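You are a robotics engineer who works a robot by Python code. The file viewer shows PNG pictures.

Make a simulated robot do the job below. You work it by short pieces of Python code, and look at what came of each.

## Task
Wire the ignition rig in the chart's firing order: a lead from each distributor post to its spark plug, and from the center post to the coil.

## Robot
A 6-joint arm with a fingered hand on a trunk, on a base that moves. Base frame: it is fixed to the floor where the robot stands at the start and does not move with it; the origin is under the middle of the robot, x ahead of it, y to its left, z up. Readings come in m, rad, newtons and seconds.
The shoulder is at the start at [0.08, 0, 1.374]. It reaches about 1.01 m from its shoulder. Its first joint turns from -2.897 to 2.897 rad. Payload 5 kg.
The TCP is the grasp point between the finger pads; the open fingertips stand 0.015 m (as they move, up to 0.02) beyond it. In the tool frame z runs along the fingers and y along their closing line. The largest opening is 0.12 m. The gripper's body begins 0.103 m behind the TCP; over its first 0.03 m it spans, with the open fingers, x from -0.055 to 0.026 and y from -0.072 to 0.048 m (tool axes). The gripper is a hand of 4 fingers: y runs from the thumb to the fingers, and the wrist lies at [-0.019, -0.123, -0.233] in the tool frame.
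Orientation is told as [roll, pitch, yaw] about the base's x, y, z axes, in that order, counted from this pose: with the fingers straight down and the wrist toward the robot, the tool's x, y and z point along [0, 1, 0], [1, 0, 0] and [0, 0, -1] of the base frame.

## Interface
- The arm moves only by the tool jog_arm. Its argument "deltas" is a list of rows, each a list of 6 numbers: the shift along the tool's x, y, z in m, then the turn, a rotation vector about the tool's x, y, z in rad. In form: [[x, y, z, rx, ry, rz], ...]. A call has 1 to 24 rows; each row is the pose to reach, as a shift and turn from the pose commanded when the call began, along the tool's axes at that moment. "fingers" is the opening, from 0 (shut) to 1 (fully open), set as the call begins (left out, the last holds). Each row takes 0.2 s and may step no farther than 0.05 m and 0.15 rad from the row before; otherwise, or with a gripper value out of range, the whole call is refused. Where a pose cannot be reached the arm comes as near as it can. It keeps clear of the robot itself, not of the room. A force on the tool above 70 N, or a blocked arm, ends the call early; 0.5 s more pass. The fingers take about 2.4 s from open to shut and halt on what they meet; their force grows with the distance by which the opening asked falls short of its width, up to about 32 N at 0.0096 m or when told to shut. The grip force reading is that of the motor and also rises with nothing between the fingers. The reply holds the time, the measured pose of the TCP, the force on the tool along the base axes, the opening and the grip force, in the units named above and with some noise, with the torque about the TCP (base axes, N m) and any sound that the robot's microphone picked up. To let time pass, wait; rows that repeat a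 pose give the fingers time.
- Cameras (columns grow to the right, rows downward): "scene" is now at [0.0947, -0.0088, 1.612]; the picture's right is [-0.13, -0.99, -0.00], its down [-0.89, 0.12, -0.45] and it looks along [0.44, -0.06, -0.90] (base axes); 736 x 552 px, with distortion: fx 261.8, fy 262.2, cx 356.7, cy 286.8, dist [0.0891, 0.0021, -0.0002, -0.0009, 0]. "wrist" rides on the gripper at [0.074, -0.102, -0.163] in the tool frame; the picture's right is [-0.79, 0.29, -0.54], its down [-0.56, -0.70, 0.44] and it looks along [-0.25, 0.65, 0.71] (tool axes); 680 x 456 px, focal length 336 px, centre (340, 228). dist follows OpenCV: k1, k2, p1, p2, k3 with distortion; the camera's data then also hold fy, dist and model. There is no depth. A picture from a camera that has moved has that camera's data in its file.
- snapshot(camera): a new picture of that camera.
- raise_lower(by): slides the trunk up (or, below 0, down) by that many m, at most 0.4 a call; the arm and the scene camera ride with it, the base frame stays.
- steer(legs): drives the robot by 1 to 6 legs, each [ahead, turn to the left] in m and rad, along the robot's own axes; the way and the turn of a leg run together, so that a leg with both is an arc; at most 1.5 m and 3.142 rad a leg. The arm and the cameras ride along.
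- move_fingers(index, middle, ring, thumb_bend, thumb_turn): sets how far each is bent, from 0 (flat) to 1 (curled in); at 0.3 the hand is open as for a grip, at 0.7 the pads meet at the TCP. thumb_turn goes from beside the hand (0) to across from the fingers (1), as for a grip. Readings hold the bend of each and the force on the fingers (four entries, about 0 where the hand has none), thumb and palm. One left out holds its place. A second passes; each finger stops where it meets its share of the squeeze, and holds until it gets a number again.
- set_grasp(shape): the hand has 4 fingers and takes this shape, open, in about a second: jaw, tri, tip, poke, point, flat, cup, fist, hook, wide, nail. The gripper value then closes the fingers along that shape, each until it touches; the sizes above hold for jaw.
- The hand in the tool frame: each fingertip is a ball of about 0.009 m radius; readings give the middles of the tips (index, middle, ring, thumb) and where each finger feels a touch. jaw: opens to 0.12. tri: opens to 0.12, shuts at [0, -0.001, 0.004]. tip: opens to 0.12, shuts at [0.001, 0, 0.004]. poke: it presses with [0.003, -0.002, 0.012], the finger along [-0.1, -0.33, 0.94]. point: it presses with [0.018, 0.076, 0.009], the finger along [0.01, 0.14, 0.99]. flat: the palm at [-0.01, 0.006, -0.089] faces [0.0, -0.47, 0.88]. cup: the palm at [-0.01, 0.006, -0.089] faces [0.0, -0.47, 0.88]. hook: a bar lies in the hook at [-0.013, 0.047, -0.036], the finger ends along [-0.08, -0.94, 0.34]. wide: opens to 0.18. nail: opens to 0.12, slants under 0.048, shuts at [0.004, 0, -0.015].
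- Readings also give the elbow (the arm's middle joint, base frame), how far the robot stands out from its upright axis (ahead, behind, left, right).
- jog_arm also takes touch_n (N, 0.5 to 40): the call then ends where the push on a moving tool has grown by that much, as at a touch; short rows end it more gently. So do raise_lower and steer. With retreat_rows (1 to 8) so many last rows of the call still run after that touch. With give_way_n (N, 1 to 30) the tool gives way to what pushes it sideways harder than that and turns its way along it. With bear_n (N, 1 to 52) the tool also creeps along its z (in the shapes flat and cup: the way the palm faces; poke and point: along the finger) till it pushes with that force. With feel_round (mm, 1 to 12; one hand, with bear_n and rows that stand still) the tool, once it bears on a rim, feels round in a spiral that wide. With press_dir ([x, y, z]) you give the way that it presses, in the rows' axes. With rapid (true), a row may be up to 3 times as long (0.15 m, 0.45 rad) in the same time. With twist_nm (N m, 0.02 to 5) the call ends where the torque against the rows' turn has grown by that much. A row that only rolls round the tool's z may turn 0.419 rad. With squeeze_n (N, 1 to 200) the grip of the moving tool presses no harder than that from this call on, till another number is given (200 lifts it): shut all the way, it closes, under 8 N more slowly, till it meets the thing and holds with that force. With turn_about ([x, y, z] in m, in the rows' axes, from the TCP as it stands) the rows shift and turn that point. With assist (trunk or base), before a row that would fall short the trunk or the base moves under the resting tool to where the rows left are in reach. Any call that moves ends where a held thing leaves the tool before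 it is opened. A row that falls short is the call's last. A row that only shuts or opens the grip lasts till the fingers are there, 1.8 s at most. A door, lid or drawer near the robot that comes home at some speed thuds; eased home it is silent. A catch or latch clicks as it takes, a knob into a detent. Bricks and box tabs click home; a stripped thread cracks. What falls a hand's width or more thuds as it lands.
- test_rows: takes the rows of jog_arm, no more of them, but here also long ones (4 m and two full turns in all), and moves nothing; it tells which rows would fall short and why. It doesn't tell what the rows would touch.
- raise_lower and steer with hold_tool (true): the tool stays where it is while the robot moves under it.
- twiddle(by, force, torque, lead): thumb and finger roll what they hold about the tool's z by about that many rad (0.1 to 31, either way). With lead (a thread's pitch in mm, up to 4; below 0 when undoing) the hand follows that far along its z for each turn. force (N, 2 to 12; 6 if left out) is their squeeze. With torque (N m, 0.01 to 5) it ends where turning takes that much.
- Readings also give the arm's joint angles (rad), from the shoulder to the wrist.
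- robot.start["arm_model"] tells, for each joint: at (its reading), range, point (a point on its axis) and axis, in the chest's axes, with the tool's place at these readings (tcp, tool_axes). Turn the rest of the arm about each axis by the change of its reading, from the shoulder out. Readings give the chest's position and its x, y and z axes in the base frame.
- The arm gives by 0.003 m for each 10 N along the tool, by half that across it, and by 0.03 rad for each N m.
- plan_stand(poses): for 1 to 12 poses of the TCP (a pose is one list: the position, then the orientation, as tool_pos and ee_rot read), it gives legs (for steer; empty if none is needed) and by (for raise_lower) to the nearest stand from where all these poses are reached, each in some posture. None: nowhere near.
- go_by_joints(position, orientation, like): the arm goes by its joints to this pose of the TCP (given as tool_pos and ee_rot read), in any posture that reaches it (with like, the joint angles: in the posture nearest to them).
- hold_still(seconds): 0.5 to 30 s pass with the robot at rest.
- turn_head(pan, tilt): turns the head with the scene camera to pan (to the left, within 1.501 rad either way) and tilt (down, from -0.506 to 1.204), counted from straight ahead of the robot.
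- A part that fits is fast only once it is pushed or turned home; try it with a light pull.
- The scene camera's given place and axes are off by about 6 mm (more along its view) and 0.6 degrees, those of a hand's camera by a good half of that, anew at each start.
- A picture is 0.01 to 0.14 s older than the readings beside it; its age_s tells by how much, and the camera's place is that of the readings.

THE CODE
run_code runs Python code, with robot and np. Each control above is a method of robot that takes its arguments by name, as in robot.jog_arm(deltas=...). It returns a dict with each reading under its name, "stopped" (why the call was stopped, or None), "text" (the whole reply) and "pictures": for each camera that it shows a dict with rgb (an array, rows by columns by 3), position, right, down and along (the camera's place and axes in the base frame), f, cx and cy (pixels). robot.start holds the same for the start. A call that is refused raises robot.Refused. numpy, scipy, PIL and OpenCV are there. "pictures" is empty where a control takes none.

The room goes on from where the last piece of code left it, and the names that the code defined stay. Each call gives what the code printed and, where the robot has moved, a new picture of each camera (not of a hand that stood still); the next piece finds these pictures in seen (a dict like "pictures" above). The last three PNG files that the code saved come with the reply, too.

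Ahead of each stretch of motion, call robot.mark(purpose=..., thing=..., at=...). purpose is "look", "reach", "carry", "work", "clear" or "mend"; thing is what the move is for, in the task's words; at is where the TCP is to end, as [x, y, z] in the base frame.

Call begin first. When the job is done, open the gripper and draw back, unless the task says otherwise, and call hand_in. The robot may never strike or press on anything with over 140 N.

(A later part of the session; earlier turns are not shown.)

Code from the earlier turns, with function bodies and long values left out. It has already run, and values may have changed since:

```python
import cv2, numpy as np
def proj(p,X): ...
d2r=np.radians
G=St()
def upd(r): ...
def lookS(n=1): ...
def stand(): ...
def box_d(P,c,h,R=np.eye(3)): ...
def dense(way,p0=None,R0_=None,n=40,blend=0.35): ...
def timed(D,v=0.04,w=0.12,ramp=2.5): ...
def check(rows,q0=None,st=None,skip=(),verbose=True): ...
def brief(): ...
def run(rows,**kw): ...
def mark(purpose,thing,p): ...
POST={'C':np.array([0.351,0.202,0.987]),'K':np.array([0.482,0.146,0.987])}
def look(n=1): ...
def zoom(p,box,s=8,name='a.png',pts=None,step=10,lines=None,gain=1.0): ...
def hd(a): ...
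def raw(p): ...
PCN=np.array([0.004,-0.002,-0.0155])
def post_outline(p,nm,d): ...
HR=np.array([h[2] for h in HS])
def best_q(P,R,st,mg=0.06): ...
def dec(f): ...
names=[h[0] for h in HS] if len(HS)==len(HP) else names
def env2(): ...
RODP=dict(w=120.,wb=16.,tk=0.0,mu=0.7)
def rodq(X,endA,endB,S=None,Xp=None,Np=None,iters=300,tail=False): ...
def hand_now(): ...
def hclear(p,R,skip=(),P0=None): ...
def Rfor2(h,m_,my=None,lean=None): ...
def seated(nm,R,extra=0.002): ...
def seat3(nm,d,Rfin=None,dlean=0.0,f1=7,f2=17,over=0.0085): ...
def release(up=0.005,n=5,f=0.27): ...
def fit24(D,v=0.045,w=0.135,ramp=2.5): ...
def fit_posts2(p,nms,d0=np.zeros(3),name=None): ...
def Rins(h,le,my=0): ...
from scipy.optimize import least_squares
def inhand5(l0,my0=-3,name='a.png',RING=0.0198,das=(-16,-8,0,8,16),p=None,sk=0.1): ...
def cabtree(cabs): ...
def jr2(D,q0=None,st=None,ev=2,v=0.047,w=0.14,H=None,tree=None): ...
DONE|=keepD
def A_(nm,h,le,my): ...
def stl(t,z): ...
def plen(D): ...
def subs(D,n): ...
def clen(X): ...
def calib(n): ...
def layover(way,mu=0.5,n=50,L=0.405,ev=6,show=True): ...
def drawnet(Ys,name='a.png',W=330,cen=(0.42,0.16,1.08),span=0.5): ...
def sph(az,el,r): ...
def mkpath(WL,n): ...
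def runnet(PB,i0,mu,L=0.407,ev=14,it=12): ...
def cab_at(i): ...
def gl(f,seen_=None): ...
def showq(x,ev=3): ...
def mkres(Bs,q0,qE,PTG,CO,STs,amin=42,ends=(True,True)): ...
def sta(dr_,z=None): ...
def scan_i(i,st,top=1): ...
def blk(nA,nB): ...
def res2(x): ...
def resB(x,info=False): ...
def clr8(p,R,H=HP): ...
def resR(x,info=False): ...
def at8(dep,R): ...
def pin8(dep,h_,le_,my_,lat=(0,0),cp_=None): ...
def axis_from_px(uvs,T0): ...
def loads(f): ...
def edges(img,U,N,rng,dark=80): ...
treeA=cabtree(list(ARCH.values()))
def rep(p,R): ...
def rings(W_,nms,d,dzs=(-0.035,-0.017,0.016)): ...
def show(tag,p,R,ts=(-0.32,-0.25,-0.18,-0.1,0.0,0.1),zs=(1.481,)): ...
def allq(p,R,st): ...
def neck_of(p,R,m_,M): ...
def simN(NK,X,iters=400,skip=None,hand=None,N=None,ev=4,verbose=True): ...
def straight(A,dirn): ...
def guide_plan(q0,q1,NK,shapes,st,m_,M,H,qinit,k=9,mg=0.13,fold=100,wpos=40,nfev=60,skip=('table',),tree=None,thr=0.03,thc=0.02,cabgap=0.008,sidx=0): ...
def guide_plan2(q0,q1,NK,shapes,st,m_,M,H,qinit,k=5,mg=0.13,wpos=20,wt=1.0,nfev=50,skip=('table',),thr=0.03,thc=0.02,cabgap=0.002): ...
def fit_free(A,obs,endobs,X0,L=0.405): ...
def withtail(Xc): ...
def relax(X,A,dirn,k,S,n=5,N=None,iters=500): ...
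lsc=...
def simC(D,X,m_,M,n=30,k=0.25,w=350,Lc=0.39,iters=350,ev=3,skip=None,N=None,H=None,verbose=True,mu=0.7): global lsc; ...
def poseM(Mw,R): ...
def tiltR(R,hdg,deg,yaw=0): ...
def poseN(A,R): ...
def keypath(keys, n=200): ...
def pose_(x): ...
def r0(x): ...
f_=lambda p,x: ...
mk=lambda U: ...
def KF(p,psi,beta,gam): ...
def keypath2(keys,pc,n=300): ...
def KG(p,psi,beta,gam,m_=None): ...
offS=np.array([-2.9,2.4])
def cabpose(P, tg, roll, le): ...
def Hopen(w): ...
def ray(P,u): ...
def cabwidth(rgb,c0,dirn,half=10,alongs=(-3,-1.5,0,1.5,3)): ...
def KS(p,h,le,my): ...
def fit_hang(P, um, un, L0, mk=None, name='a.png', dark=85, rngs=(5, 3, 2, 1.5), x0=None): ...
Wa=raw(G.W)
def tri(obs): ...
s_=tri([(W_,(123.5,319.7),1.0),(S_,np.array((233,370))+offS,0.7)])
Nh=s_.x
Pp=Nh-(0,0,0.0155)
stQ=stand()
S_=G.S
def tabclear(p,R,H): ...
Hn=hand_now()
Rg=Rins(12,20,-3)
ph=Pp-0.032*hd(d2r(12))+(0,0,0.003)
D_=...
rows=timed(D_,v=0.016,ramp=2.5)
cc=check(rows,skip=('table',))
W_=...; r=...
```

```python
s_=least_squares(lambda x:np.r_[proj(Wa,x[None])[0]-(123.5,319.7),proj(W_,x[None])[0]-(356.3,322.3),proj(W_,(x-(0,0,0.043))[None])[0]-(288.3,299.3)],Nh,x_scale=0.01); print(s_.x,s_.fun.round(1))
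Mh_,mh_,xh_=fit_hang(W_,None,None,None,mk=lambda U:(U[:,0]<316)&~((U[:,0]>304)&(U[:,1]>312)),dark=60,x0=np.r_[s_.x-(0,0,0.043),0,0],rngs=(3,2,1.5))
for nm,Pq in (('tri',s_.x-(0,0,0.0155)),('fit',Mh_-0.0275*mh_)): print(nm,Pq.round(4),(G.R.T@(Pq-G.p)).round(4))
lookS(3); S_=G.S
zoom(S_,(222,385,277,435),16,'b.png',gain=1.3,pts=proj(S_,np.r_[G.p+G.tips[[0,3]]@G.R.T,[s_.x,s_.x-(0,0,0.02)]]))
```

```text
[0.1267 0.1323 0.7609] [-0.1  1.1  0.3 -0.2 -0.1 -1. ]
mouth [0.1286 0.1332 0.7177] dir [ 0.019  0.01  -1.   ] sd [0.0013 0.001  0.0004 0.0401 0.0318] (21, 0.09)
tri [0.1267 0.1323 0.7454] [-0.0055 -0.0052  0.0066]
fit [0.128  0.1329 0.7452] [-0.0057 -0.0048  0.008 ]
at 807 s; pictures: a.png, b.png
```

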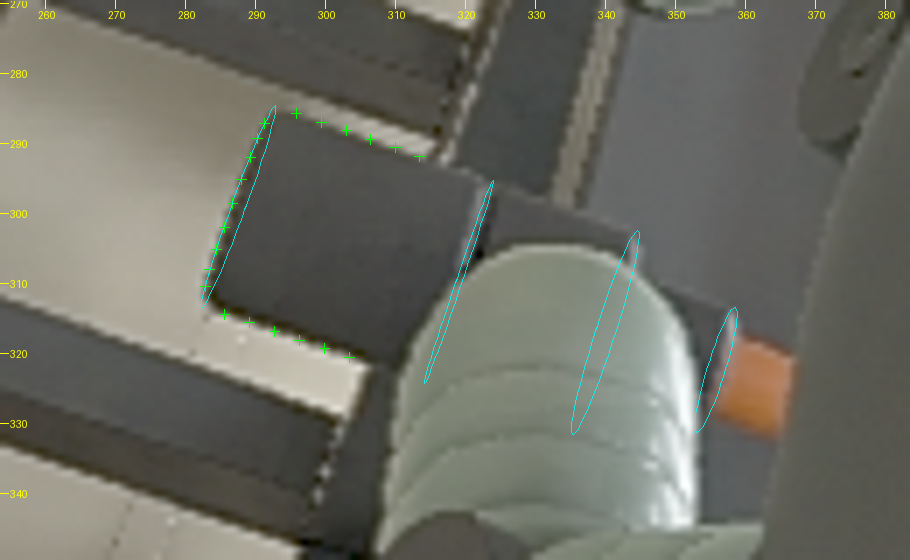

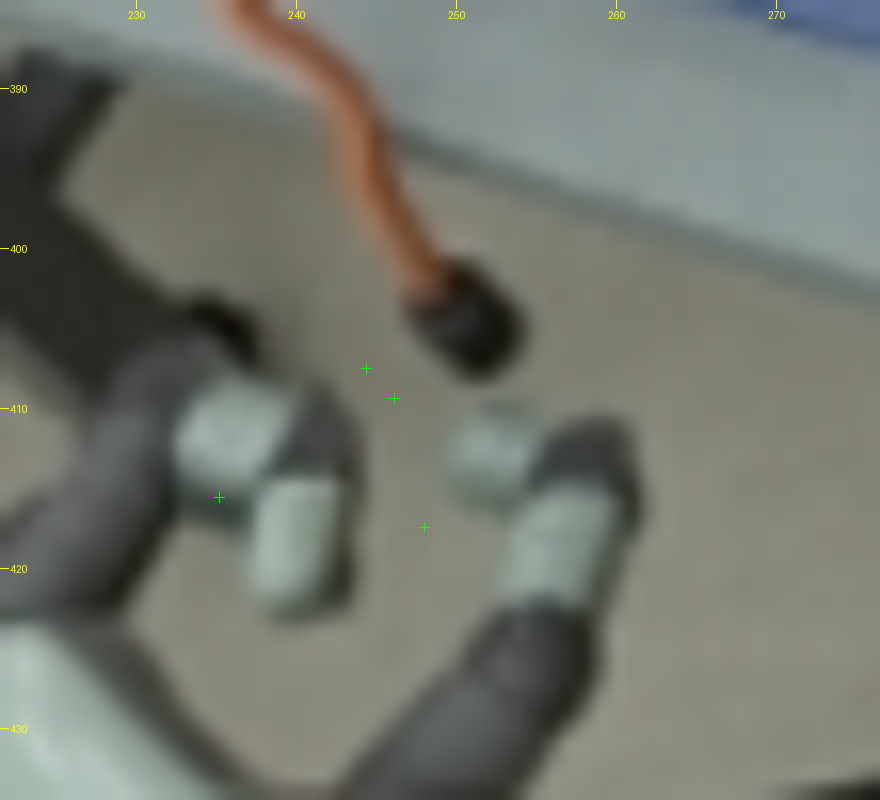

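```python
Pp=np.array([0.1273,0.1326,0.7453]); cb_=np.array([0.0045,-0.002,-0.0180])
Rg=G.R.copy(); pg=Pp-Rg@cb_
rows=timed(dense([(pg-0.014*hd(d2r(12)),Rg),(pg,Rg)]),v=0.007,ramp=2)
r=run(rows); look(3); W_=raw(G.W)
Mh2,mh2,xh2=fit_hang(W_,None,None,None,mk=lambda U:(U[:,0]<335)&~((U[:,0]>312)&(U[:,1]>297)),dark=60,x0=np.r_[Pp-(0,0,0.0275),0,0],rngs=(4,3,2,1.5))
print('planned',(G.R.T@(Pp-G.p)).round(4),'fit',(G.R.T@(Mh2-0.0275*mh2-G.p)).round(4),G.tips[[0,3]])
lookS(3); S_=G.S
zoom(S_,(222,385,277,435),16,'b.png',gain=1.3,pts=proj(S_,np.r_[G.p+G.tips[[0,3]]@G.R.T,[Pp]])+(4.4,-4.75))
```

```text
t 808.1 p [0.144  0.1387 0.7409] F [ 0.2 -0.4  0.6] w 0.0258 grip 0.0 stop None {}
mouth [0.1283 0.1322 0.7169] dir [ 0.016  0.011 -1.   ] sd [0.001  0.0009 0.0004 0.0494 0.0422] (18, 0.32)
planned [ 0.0042 -0.0013 -0.0182] fit [ 0.0049 -0.0022 -0.0175] [[ 0.0046  0.0219 -0.0138]
 [ 0.0034 -0.0233 -0.0164]]
at 808 s; pictures: scene, wrist, a.png, b.png
```

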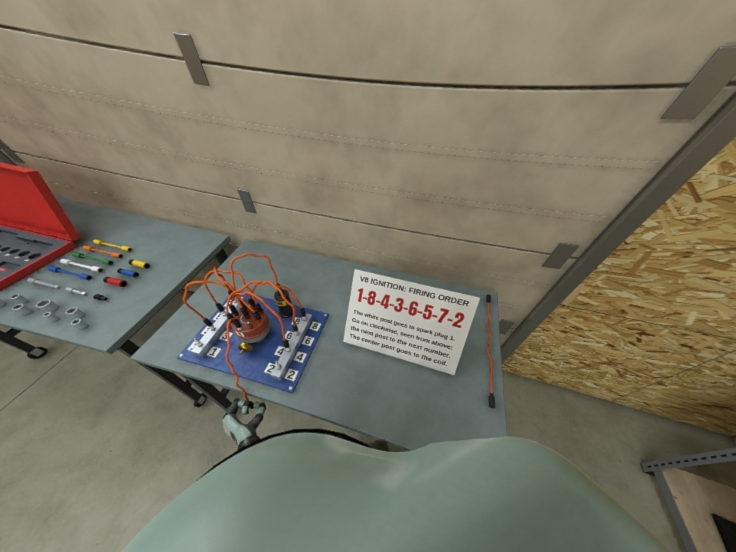

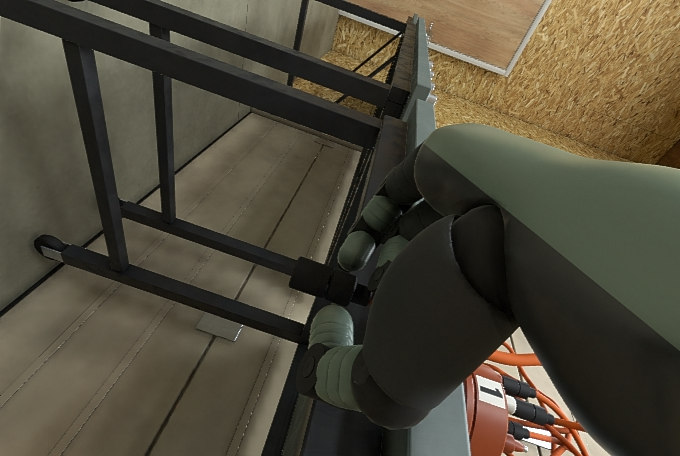

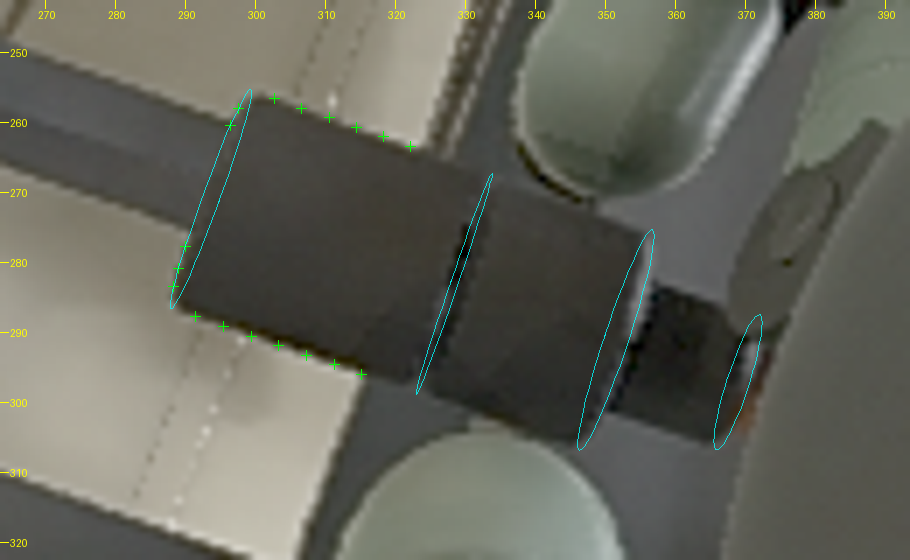

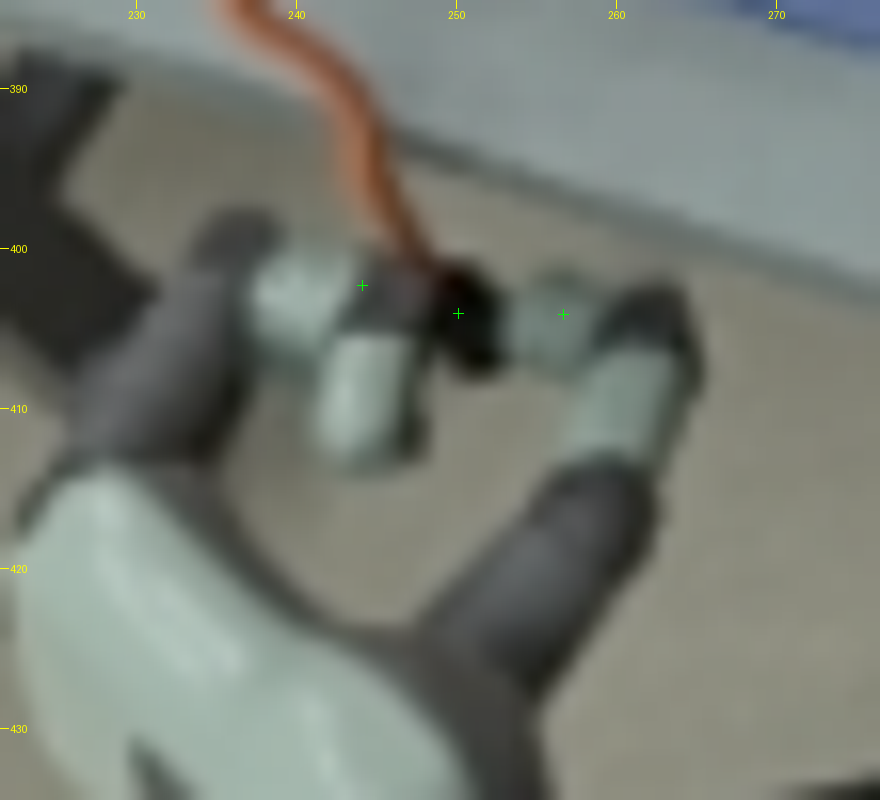

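```python
r=run([(G.p,G.R)]*5,fingers=0.0,squeeze_n=7); print(r['finger forces'],G.tips[[0,3]])
look(3); G.ih[2]=0.0275; inhand5(20,-3)
```

```text
t 810.3 p [0.1438 0.1384 0.7407] F [-0.4  0.1  0.2] w 0.0113 grip 6.5 stop None {'touch': [[0.0042, 0.0073, -0.0154], None, None, [0.0033, -0.0096, -0.0157]]}
[5.7, 0.1, 0.1, 0.0, 5.5, 0.0] [[ 0.0049  0.0134 -0.0152]
 [ 0.0028 -0.018  -0.0171]]
in hand: lean 11.4 m_y -6.2 s 0.0285 off 0.0002 y -0.0003 r 0.0089 ring 0.0198 n 28 11 M [ 0.0315 -0.0066 -0.0104] [(-21.4, [11.0, -6.0]), (-21.3, [11.0, -6.0]), (-21.3, [11.0, -6.0]), (-21.3, [11.0, -6.0]), (-21.3, [11.0, -6.0]), (-20.7, [11.0, -6.0])]
at 810 s; pictures: scene, wrist, a.png
```

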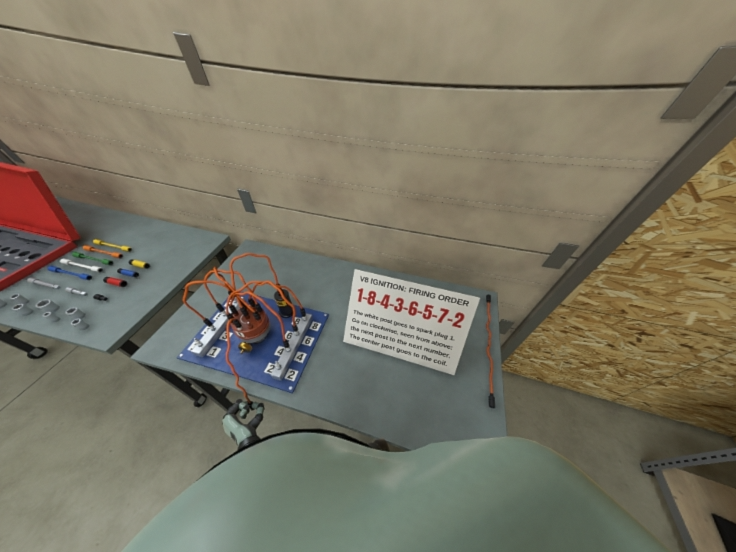

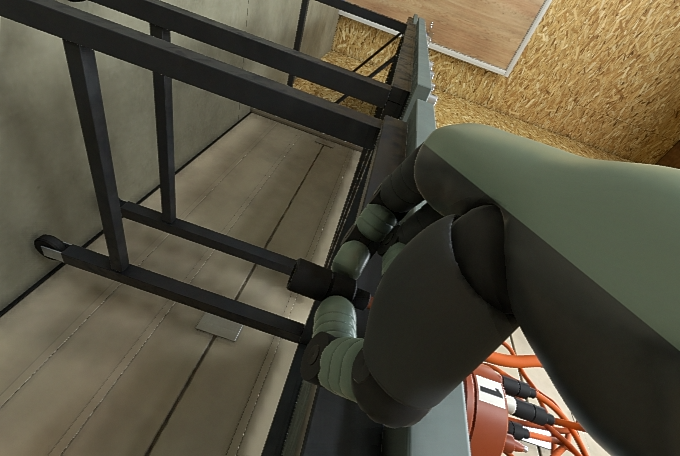

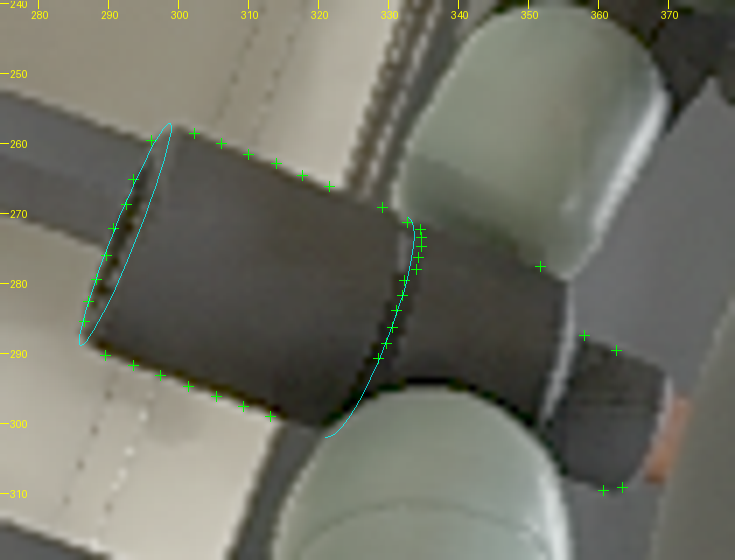

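```python
m8=G.bm.copy(); M8h=G.bM.copy(); Hn=hand_now(); pc8=M8h-m8*0.0285
def simD(D,X,root,m_,M,n=24,k=0.25,w=350,Lc=0.39,iters=400,ev=2,skip=(),H=None):
    global lsc
    RP0=dict(RODP); l0=lsc; lsc=Lc/24; RODP.update(w=w,wb=0,tk=0)
    E=env2()
    for sk in skip: E=E[np.linalg.norm(E[:,:3]-(POST[sk]+(0,0,0.01)),axis=1)>0.02]
    out=[]; N=None
    try:
        for p,R in subs(D,n):
            B_=neck_of(p,R,m_,M); Xp=X.copy(); X=X+np.outer(np.linspace(0,1,len(X))**2,B_-X[-1])
            for it in range(2): X,N,fa,fb=rodq(X,[root,np.array([0,0,k])],[B_,None],E,Xp,None,iters,False)
            out.append((X.copy(),p,R))
    finally: RODP.update(RP0); lsc=l0
    for Xc,p,R in out[::ev]+[out[-1]]:
        e=Xc[-3]-Xc[-1]; e/=np.linalg.norm(e); P=p+H@R.T
        d_=cabtree([Xc[:-1]]).query(P)[0]-HR-0.0035; ia=Xc[:,2].argmax()
        print(Xc[-1].round(3),'chord %.3f'%np.linalg.norm(Xc[-1]-root),'exit %.0f/%.0f'%(np.degrees(np.arctan2(e[1],e[0])),np.degrees(np.arcsin(e[2]))),'apex',Xc[ia].round(3),'mid',Xc[12].round(3),'hand %.0f %s'%(d_.min()*1e3,names[d_.argmin()]),'loops %.3f'%(treeA.query(Xc[3:])[0].min()-0.007))
    return out
rootD0=POST['D0']+(0,0,0.026)
Xi,_=mkpath([rootD0,(0.25,0.195,1.03),(0.185,0.17,0.96),(0.145,0.145,0.84),neck_of(G.p,G.R,m8,M8h)],25)
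Rf1=Rfor2(12,m8,-4,17)
pe=POST['P1']+(-0.006,-0.003,0.02+0.0285)
KP1=[(G.p+G.R@pc8,G.R.copy()),(np.array((0.085,0.15,0.82)),Rfor2(12,m8,-4,20)),(np.array((0.075,0.22,0.925)),Rfor2(12,m8,-4,20)),(np.array((0.14,0.325,0.965)),Rfor2(12,m8,-4,19)),(pe,Rf1)]
DP1=keypath2(KP1,pc8)
cc=jr2(DP1,H=Hn,tree=treeA,v=0.03,w=0.1,ev=2)
for p,R in DP1[:130:15]: print(tabclear(p,R,Hn))
oD=simD(DP1+dense([(POST['P1']+(0,0,0.0115)-Rf1@pc8,Rf1)],p0=DP1[-1][0],R0_=Rf1),Xi,rootD0,m8,M8h,skip=('D0','P1'),H=Hn)
print(best_q(POST['P1']+(0,0,0.008)-Rf1@pc8,Rf1,stQ,0.0))
```

```text
rows 18 clear (0.04, 'thumb', 'P1', 17) joint margin 0.13 max step 0.16 end q [-0.32  0.45  0.94 -1.5  -0.4   0.24]
0 [0.126 0.133 0.749] [-0.42  0.01  0.91 -2.18 -0.6   1.09] r 73 ring c 242 ring
2 [0.099 0.14  0.786] [-0.52 -0.06  1.12 -1.9  -0.61  0.83] r 79 thumb c 246 thumb
4 [0.082 0.159 0.838] [-0.58 -0.09  1.33 -1.63 -0.64  0.52] r 90 thumb c 242 thumb
6 [0.077 0.188 0.888] [-0.6  -0.07  1.46 -1.42 -0.66  0.26] r 111 thumb c 243 thumb
8 [0.076 0.229 0.929] [-0.61  0.01  1.5  -1.28 -0.7   0.08] r 137 thumb c 234 thumb
10 [0.097 0.278 0.952] [-0.56  0.13  1.43 -1.22 -0.66 -0.01] r 137 thumb c 206 thumb
12 [0.134 0.321 0.964] [-0.49  0.25  1.29 -1.21 -0.59 -0.03] r 113 idx c 160 idx
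14 [0.184 0.351 0.964] [-0.4   0.36  1.12 -1.3  -0.49  0.05] r 68 idx c 106 thumb
16 [0.226 0.364 0.958] [-0.33  0.44  0.97 -1.47 -0.41  0.21] r 42 thumb c 64 thumb
17 [0.232 0.365 0.957] [-0.32  0.45  0.94 -1.5  -0.4   0.24] r 40 thumb c 58 thumb
min: rigid 40 cable 58
top 27 ring apron 26 thumb
top 28 thumb apron 41 thumb
top 32 thumb apron 54 thumb
top 42 thumb apron 65 thumb
top 48 thumb apron 75 thumb
top 54 thumb apron 86 thumb
top 65 thumb apron 100 thumb
top 80 thumb apron 116 thumb
top 95 thumb apron 131 thumb
[0.132 0.132 0.759] chord 0.310 exit 25/85 apex [0.26  0.191 1.036] mid [0.163 0.146 0.951] hand 14 ring loops 0.065
[0.106 0.138 0.793] chord 0.298 exit 20/84 apex [0.233 0.184 1.046] mid [0.15  0.154 0.981] hand 14 mid loops 0.061
[0.088 0.15  0.831] chord 0.282 exit 16/84 apex [0.223 0.187 1.059] mid [0.142 0.165 1.014] hand 14 mid loops 0.056
[0.082 0.167 0.87 ] chord 0.260 exit 11/87 apex [0.215 0.192 1.076] mid [0.142 0.178 1.049] hand 13 ring loops 0.050
[0.079 0.189 0.906] chord 0.243 exit 5/87 apex [0.193 0.199 1.094] mid [0.147 0.195 1.079] hand 12 ring loops 0.045
[0.077 0.217 0.937] chord 0.232 exit -76/70 apex [0.205 0.182 1.106] mid [0.158 0.177 1.097] hand 13 mid loops 0.045
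[0.086 0.253 0.958] chord 0.222 exit -88/51 apex [0.209 0.17  1.106] mid [0.161 0.167 1.098] hand 13 mid loops 0.047
[0.107 0.287 0.971] chord 0.210 exit -102/41 apex [0.191 0.17  1.104] mid [0.16  0.172 1.097] hand 11 mid loops 0.048
[0.134 0.319 0.979] chord 0.200 exit -116/35 apex [0.203 0.179 1.103] mid [0.156 0.188 1.096] hand 8 mid loops 0.048
[0.169 0.343 0.98 ] chord 0.189 exit -132/31 apex [0.198 0.194 1.101] mid [0.154 0.211 1.092] hand 3 mid loops 0.048
[0.209 0.359 0.976] chord 0.178 exit -149/28 apex [0.195 0.213 1.098] mid [0.156 0.238 1.088] hand -6 palm loops 0.047
[0.236 0.366 0.956] chord 0.178 exit -163/33 apex [0.199 0.239 1.096] mid [0.166 0.27  1.083] hand -12 palm loops 0.043
[0.239 0.367 0.935] chord 0.186 exit -171/44 apex [0.207 0.258 1.096] mid [0.178 0.292 1.081] hand -10 ring loops 0.040
[-0.3145  0.5337  0.671  -1.9364 -0.419   0.7147]
at 810 s; pictures: none, as the robot has not moved
```

```python
KP1=[(G.p+G.R@pc8,G.R.copy()),(np.array((0.07,0.16,0.80)),Rfor2(13,m8,-4,20)),(np.array((0.04,0.27,0.885)),Rfor2(16,m8,-4,20)),(np.array((0.095,0.395,0.94)),Rfor2(20,m8,-4,19)),(np.array((0.18,0.41,0.96)),Rfor2(18,m8,-4,18)),(pe+(0,0.006,0),Rfor2(14,m8,-4,17))]
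DP1=keypath2(KP1,pc8); print(plen(DP1))
cc=jr2(DP1,H=Hn,tree=treeA,v=0.03,w=0.1,ev=2)
oD=simD(DP1+dense([(POST['P1']+(0,0,0.0115)-Rf1@pc8,Rf1)],p0=DP1[-1][0],R0_=DP1[-1][1]),Xi,rootD0,m8,M8h,skip=('D0','P1'),H=Hn,n=30)
```

```text
(np.float64(0.5433253204466999), np.float64(14.78656202703988))
rows 21 clear (0.039, 'thumb', 'P1', 19) joint margin 0.18 max step 0.14 end q [-0.31  0.45  0.93 -1.51 -0.36  0.24]
0 [0.125 0.133 0.748] [-0.43  0.01  0.9  -2.18 -0.61  1.1 ] r 74 ring c 243 ring
2 [0.091 0.146 0.776] [-0.54 -0.03  1.06 -1.94 -0.64  0.87] r 91 thumb c 260 thumb
4 [0.062 0.176 0.816] [-0.63 -0.03  1.19 -1.71 -0.67  0.64] r 110 thumb c 272 thumb
6 [0.047 0.22  0.852] [-0.66  0.03  1.24 -1.57 -0.68  0.46] r 127 thumb c 289 thumb
8 [0.04  0.268 0.883] [-0.67  0.12  1.24 -1.47 -0.66  0.33] r 141 thumb c 276 idx
10 [0.049 0.321 0.907] [-0.63  0.23  1.16 -1.43 -0.6   0.26] r 144 thumb c 250 thumb
12 [0.071 0.371 0.926] [-0.58  0.35  1.04 -1.45 -0.52  0.25] r 137 thumb c 218 thumb
14 [0.113 0.403 0.947] [-0.5   0.44  0.95 -1.45 -0.43  0.23] r 114 thumb c 174 thumb
16 [0.169 0.411 0.959] [-0.41  0.5   0.87 -1.49 -0.37  0.25] r 74 thumb c 118 thumb
18 [0.218 0.389 0.959] [-0.34  0.49  0.89 -1.53 -0.35  0.27] r 43 thumb c 69 thumb
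20 [0.232 0.371 0.957] [-0.31  0.45  0.93 -1.51 -0.36  0.24] r 39 thumb c 57 thumb
min: rigid 39 cable 57
[0.132 0.132 0.759] chord 0.310 exit 25/85 apex [0.26  0.191 1.036] mid [0.163 0.146 0.951] hand 14 ring loops 0.065
[0.101 0.141 0.784] chord 0.308 exit 19/81 apex [0.246 0.191 1.042] mid [0.15  0.158 0.971] hand 15 mid loops 0.062
[0.075 0.157 0.81 ] chord 0.304 exit 13/77 apex [0.232 0.193 1.049] mid [0.141 0.172 0.991] hand 16 mid loops 0.058
[0.061 0.182 0.838] chord 0.294 exit 6/76 apex [0.22  0.2   1.058] mid [0.136 0.19  1.015] hand 16 mid loops 0.054
[0.051 0.211 0.861] chord 0.288 exit -1/74 apex [0.208 0.209 1.067] mid [0.135 0.21  1.034] hand 17 mid loops 0.050
[0.044 0.244 0.884] chord 0.286 exit -8/72 apex [0.213 0.22  1.075] mid [0.138 0.231 1.05 ] hand 17 mid loops 0.046
[0.042 0.279 0.904] chord 0.285 exit -16/68 apex [0.204 0.234 1.082] mid [0.145 0.25  1.063] hand 18 mid loops 0.043
[0.049 0.315 0.92 ] chord 0.285 exit -23/65 apex [0.212 0.245 1.088] mid [0.154 0.27  1.073] hand 18 mid loops 0.039
[0.062 0.35  0.933] chord 0.286 exit -31/63 apex [0.206 0.263 1.092] mid [0.166 0.287 1.08 ] hand 18 thumb loops 0.037
[0.081 0.383 0.946] chord 0.285 exit -39/60 apex [0.217 0.273 1.098] mid [0.18  0.303 1.088] hand 17 thumb loops 0.034
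[0.111 0.401 0.961] chord 0.273 exit -46/64 apex [0.22  0.288 1.108] mid [0.198 0.311 1.102] hand 17 mid loops 0.031
[0.15  0.409 0.971] chord 0.252 exit -99/60 apex [0.209 0.268 1.114] mid [0.187 0.291 1.11 ] hand 10 ring loops 0.036
[0.189 0.41  0.975] chord 0.232 exit -129/49 apex [0.2   0.259 1.11 ] mid [0.179 0.283 1.105] hand 2 ring loops 0.040
[0.22  0.387 0.974] chord 0.198 exit -150/36 apex [0.202 0.236 1.102] mid [0.168 0.269 1.094] hand -3 mid loops 0.043
[0.236 0.369 0.954] chord 0.181 exit -163/35 apex [0.201 0.242 1.097] mid [0.168 0.275 1.084] hand -11 ring loops 0.043
[0.239 0.367 0.935] chord 0.186 exit -171/44 apex [0.207 0.258 1.096] mid [0.178 0.292 1.081] hand -10 ring loops 0.040
at 810 s; pictures: none, as the robot has not moved
```

```python
rows=fit24(DP1,v=0.028,w=0.1,ramp=3); print(len(rows))
mark('carry','eighth lead to spark plug 1',rows[-1][0])
r=run(rows,fingers=0.0,squeeze_n=22); print(r['finger forces'])
look(2); G.ih[2]=0.0285; inhand5(13,-5)
lookS(1); zoom(G.S,(130,250,330,420),5,'b.png',gain=1.15)
```

```text
23
t 815.3 p [0.245  0.3769 0.9524] F [ 0.   1.4 -0.9] w 0.0086 grip 21.8 stop None {'touch': [[0.0058, 0.0071, -0.0141], None, None, [0.0048, -0.0099, -0.0149]]}
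[20.2, 0.1, 0.1, 0.1, 19.8, 0.0]
in hand: lean 11.5 m_y 0.3 s 0.0294 off -0.0002 y -0.0003 r 0.0088 ring 0.0197 n 29 10 M [ 0.0336 -0.0032 -0.0101] [(-20.6, [11.0, 0.0]), (-20.6, [11.0, 0.0]), (-20.6, [11.0, 0.0]), (-20.6, [11.0, 0.0]), (-20.6, [11.0, 0.0]), (-20.6, [11.0, 0.0])]
at 815 s; pictures: scene, wrist, a.png, b.png
```

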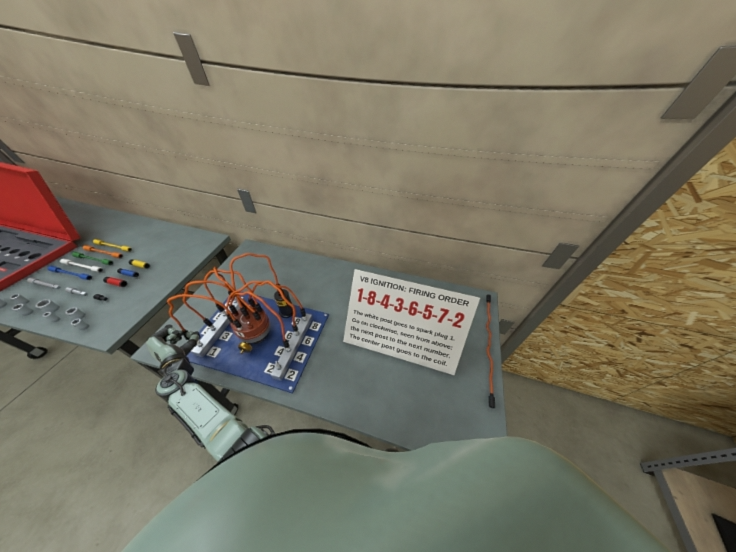

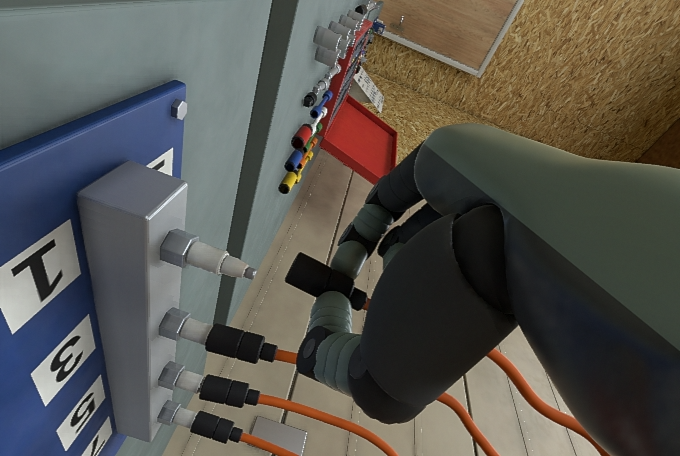

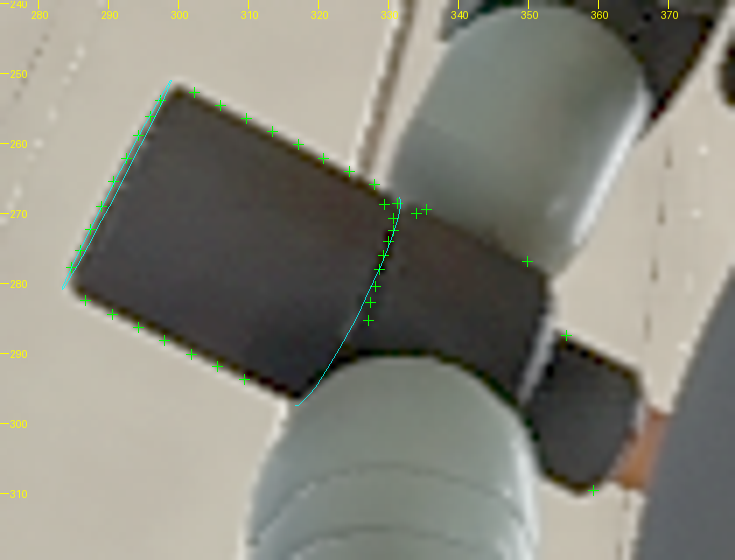

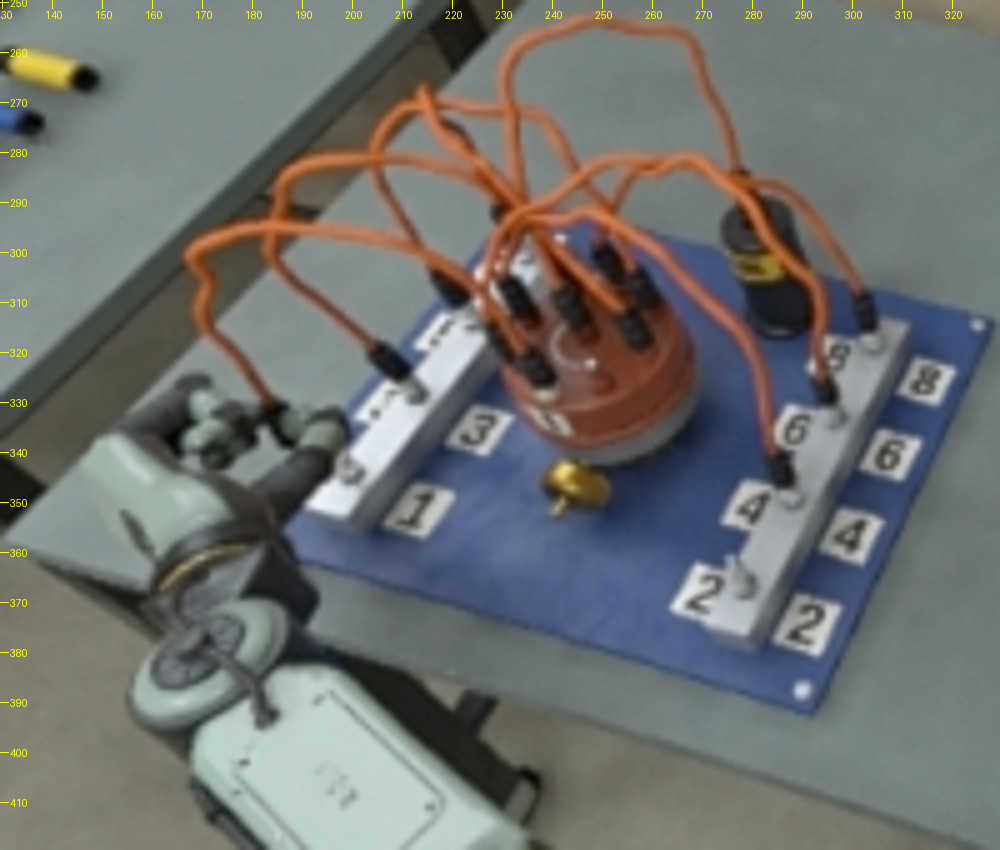

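```python
look(3); G.ih[2]=0.0294; inhand5(12,0,name=None)
W_=raw(G.W)
print(dec(post_outline))
d1=fit_posts2(W_,['P1'],np.array([0,0,0.0015]))
print(d1)
zoom(W_,(140,215,300,440),5,'a.png',lines=rings(W_,('P1','P3','P5','P7'),d1,dzs=(-0.035,-0.017)),pts=post_outline(W_,'P1',d1)[0],gain=1.3)
```

```text
in hand: lean 11.5 m_y 0.4 s 0.0294 off -0.0003 y -0.0004 r 0.0088 ring 0.0197 n 29 10 M [ 0.0337 -0.0032 -0.0102] [(-21.2, [11.0, 0.0]), (-21.2, [11.0, 0.0]), (-21.2, [11.0, 0.0]), (-21.2, [11.0, 0.0]), (-21.2, [11.0, 0.0]), (-21.2, [11.0, 0.0])]
(p,nm,d) T=(POST[nm]+d); U=[]; Nn=[]; if FALSE (nm[0]=='P') goto 66; goto 68; L66:; L68:; prof=((0.0205, 0.031, 0.0068, 0.0068)+[(0.0205, 0.031, 0.0088, 0.0088)]); C=p['position']; w=((C-T)*(1, 1, 0)); e1=(w/np.linalg.norm(w)); e2=np.cross(UP,e1); P=[]; Tn=[]; In=[]; L238:; s0=next(prof)#0; s1=#1; r0=#2; r1=#3; L256:; k=next((0.2, 0.5, 0.8)); L266:; sg=next((1, -1)); c=(T-(UP*(s0+((s1-s0)*k)))); P.append((c+((sg*e2)*(r0+((r1-r0)*k))))); Tn.append(UP); In.append(c); goto 266; L462:; goto 256; L470:; goto 238; L478:; el=(abs((C[2]-T[2]))/np.linalg.norm((C-T))); L594:; k=next((-0.0008, 0.0008)); P.append(((T+(e2*k))-((np.sign((C[2]-T[2]))*e1)*0.0015))); Tn.append(e2); In.append((T-(UP*0.004))); goto 594; L810:; P=np.array(P); u=proj(p,np.r_[[P,(P+(np.array(Tn)*0.0001)),In]]).reshape(3,-1,2); t=(u[1]-u[0]); n=np.stack([t[[:,1]],-t[[:,0]]],1); n=(n/=np.linalg.norm(n,axis=1)[[:,None]]); n=(n*=np.sign(((u[0]-u[2])*n).sum(1))[[:,None]]); return [u[0],n,P]
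posts [ 1.5 -1.2 -0.1] posts shift [ 0.1  0.1 -0. ] sd [1.4 1.2 0.6] n 26 med res 0.35
[ 0.0015 -0.0012 -0.0001]
at 815 s; pictures: a.png
```

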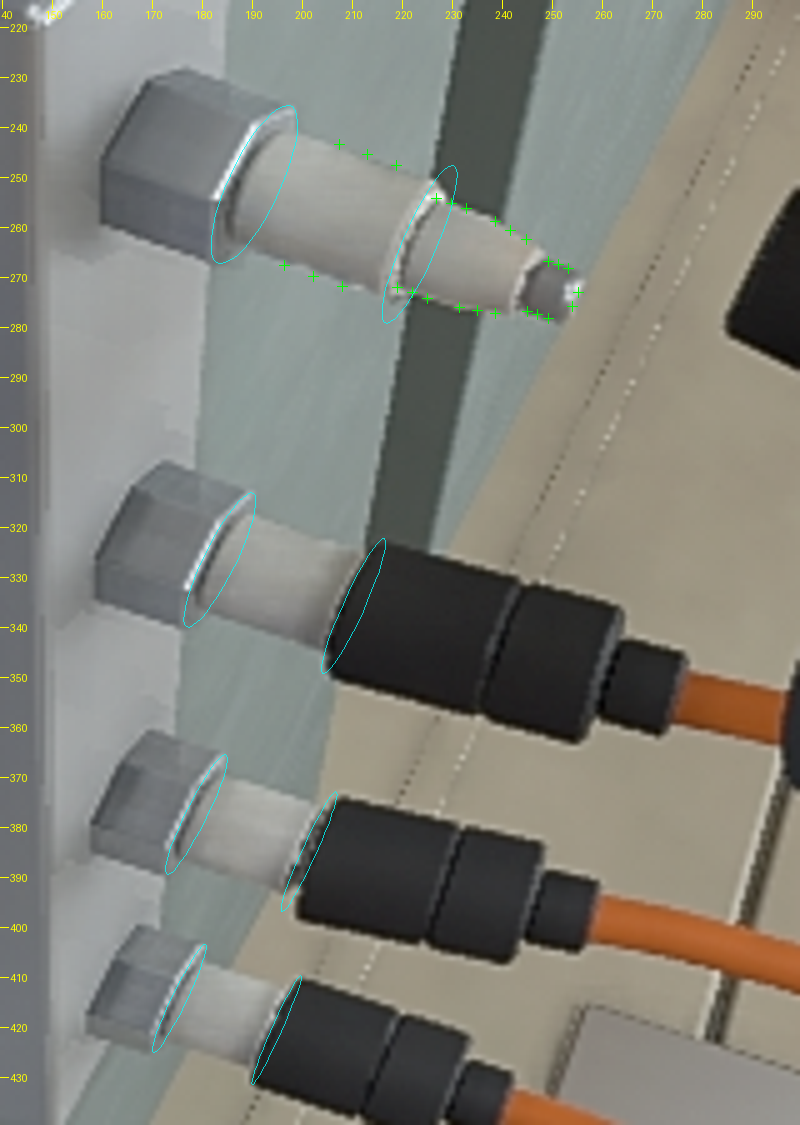

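```python
W_left=W_; dL=d1.copy()
Rf=Rfor2(14,G.bm,-0.5,14.5)
p_,_=seated('P1',Rf); print(hclear(p_,Rf,['P1']), best_q(p_+d1-(0,0,0.008),Rf,stand(),0.0))
```

```text
[(0.0451, 'thumb', 'railL'), (0.0495, 'thumb', 'P3')] [-0.3002  0.5346  0.6414 -2.0554 -0.3851  0.748 ]
at 815 s; pictures: none, as the robot has not moved
```

```python
r=run([(G.p,G.R)]*1,fingers=0.0,squeeze_n=30) if False else None
Rf=Rfor2(14,G.bm,-0.5,15.5)
_run=run
def run(rows,**kw):
    kw.setdefault('squeeze_n',30); return _run(rows,**kw)
try: snap=seat3('P1',d1,Rf)
finally: run=_run
print(snap)
look(2); W_=raw(G.W)
zoom(W_,(200,200,400,360),5,'a.png',gain=1.5,lines=rings(W_,('P1','P3'),d1,dzs=(-0.035,-0.017)))
```

```text
mouth-post [-0.0097  0.0058  0.0167] tilt 4.1 turn 3.9
t 817.6 p [0.2518 0.3736 0.9256] F [0.5 1.4 1.4] w 0.0085 grip 29.9 stop None {'touch': [[0.0052, 0.007, -0.0153], None, None, [0.003, -0.009, -0.0157]]}
pinch rel [-0.003   0.001  -0.0124] F [0.5 1.4 1.4]
t 819.5 p [0.2519 0.3763 0.9164] F [ 0.1  1.7 11.7] w 0.0087 grip 30.4 stop None {'touch': [[0.0039, 0.0065, -0.0164], None, None, [0.0016, -0.0088, -0.0154]], 'heard': 'snap'}
pinch rel [-0.0029  0.0037 -0.0216] snap [27.7, 0.0, 0.0, 0.1, 28.7, 0.1]
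True
at 820 s; pictures: scene, wrist, a.png
```

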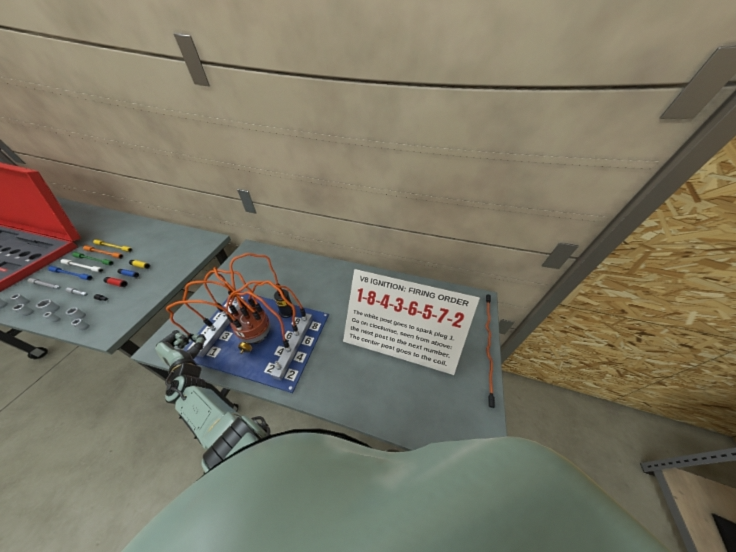

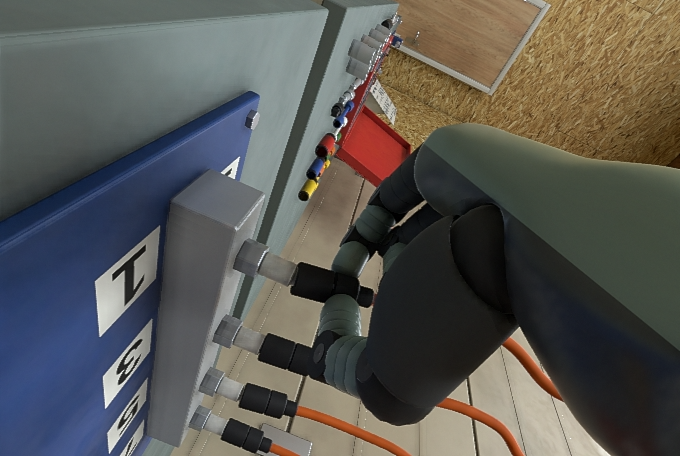

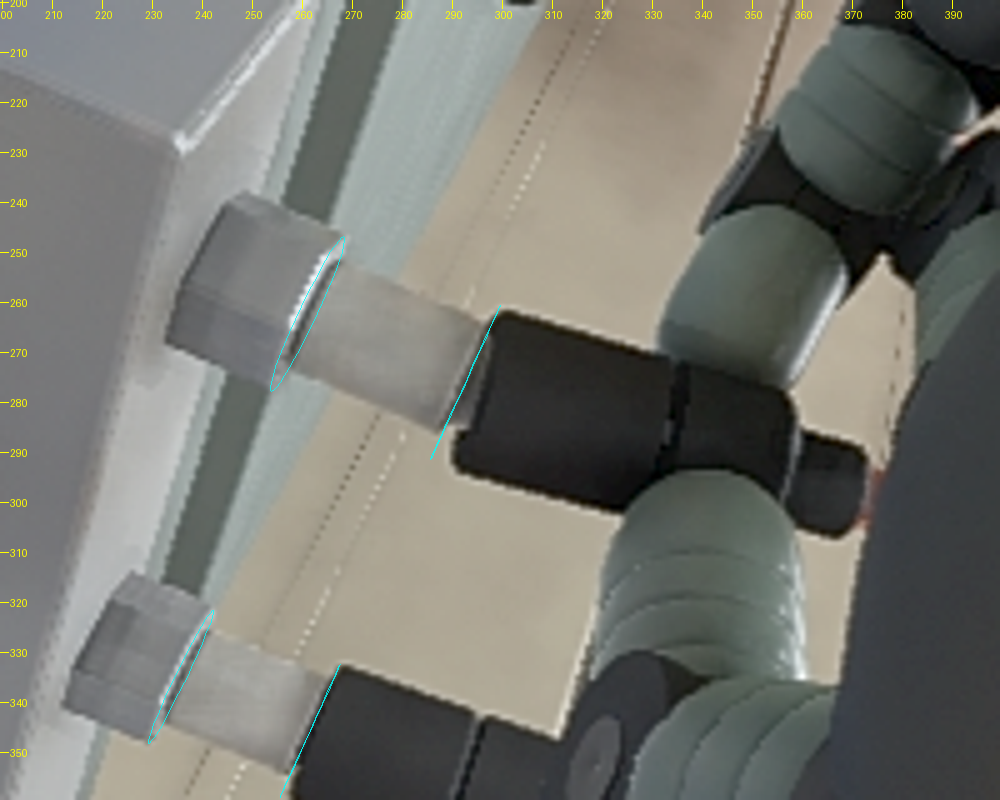

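```python
G.ih[2]=0.0294; inhand5(14,-8,name='b.png')
mw=G.R@G.bm; Mw=G.p+G.R@G.bM; T=POST['P1']+d1
print('dir',mw.round(3),'mouth',(Mw-T).round(4))
pcx=G.bM-G.bm*G.ih[2]; pcw=G.p+G.R@pcx
goal=T+(0,0,-0.0185+G.ih[2]); print('shift',(goal-pcw).round(4))
```

```text
in hand: lean 11.4 m_y -12.3 s 0.0272 off 0.0000 y -0.0001 r 0.0088 ring 0.0198 n 28 10 M [ 0.0294 -0.0084 -0.0108] [(-21.1, [11.0, -12.0]), (-21.1, [11.0, -12.0]), (-21.0, [11.0, -12.0]), (-21.0, [11.0, -12.0]), (-17.0, [23.0, -6.0]), (-13.8, [26.0, -4.0])]
dir [-0.021 -0.208 -0.978] mouth [-0.0012 -0.0015 -0.0157]
shift [ 0.0006 -0.0042 -0.0022]
at 820 s; pictures: b.png
```

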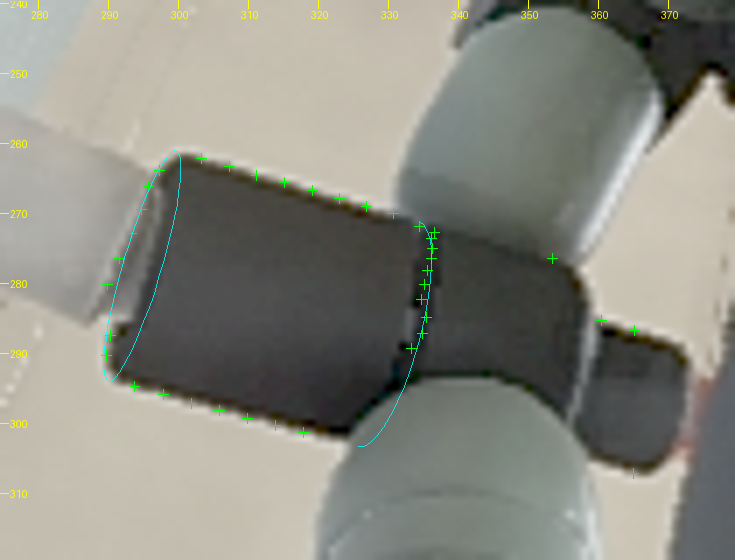

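```python
p0=G.p.copy(); R0_=G.R.copy(); sh=np.array([0.0006,-0.0046,-0.0018])
mark('work','lead onto spark plug 1',p0+sh)
r=run([(p0+sh*t,R0_) for t in (0.35,0.7,1.0)],touch_n=10); print(r.get('heard'),r['finger forces'])
look(2); W_=raw(G.W)
zoom(W_,(200,200,400,360),5,'a.png',gain=1.5,lines=rings(W_,('P1','P3'),d1,dzs=(-0.035,-0.017)))
```

```text
t 820.4 p [0.2506 0.3722 0.9164] F [-0.1  3.7 13.8] w 0.0086 grip 30.2 stop None {'touch': [[0.0046, 0.0067, -0.0153], None, None, [0.0028, -0.0087, -0.0161]]}
None [29.7, 0.1, 0.0, 0.1, 26.1, 0.1]
at 820 s; pictures: scene, wrist, a.png
```

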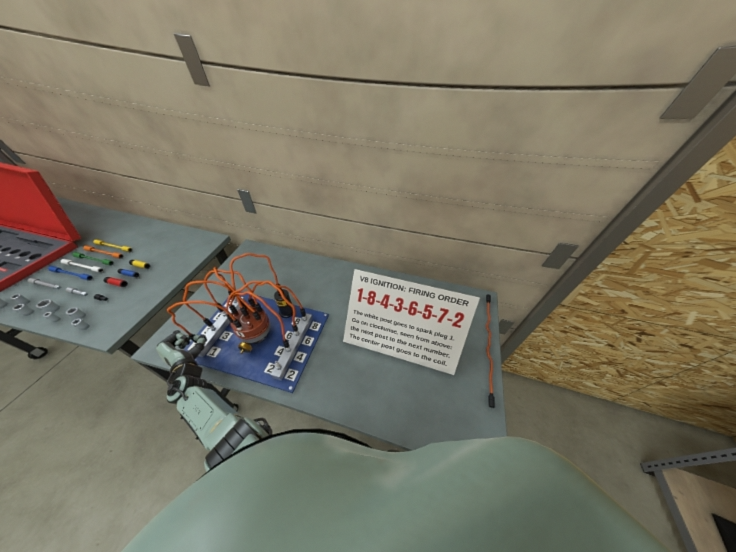

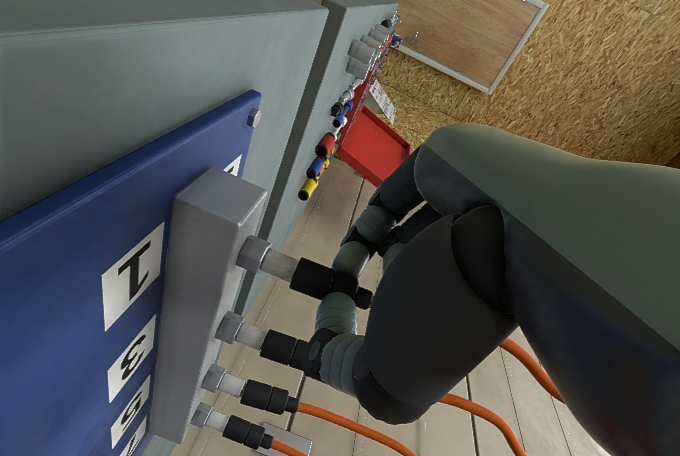

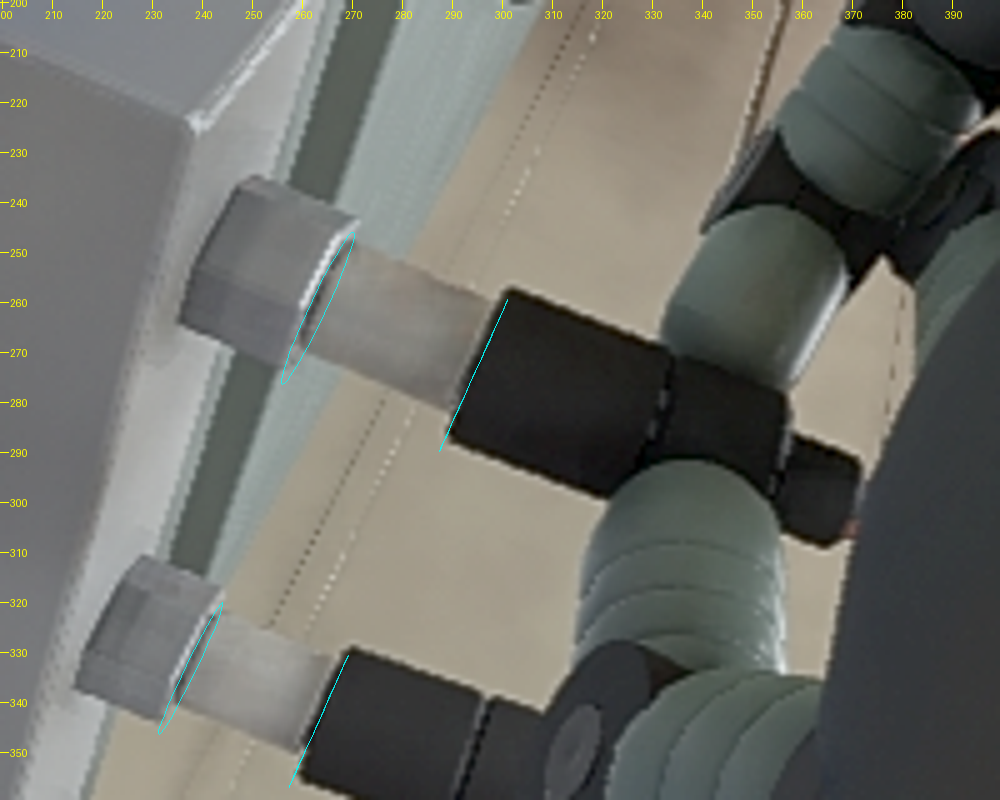

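```python
DONE.add('P1')
back=-hd(d2r(14))
mark('clear','lead on spark plug 1',G.p+0.05*back+(0,0,0.01))
r=release(0.007,3,0.21); print(r.get('heard'),r['finger forces'])
rows=timed(dense([(G.p+0.025*back+(0,0,0.002),G.R),(G.p+0.06*back+(0,-0.012,0.012),G.R)]),v=0.016,ramp=2.5)
r=run(rows); print(r.get('heard'))
look(4); lookS(3); W_=raw(G.W)
zoom(W_,(190,270,380,456),5,'a.png',gain=1.5,lines=rings(W_,('P1','P3','P5','P7'),d1,dzs=(-0.035,-0.017,0.016)))
zoom(W_left,(160,300,300,450),7,'b.png',gain=1.5,lines=rings(W_left,('P3','P5','P7'),dL,dzs=(-0.035,-0.017,0.016)))
```

```text
t 821.5 p [0.2523 0.3682 0.9147] F [0.1 1.  0.5] w 0.0221 grip 0.1 stop None {}
None [0.0, 0.0, 0.0, 0.0, 0.0, 0.0]
t 823.3 p [0.1937 0.3413 0.9278] F [-0.6 -0.8  0.3] w 0.0255 grip 0.1 stop None {}
None
at 823 s; pictures: scene, wrist, a.png, b.png
```

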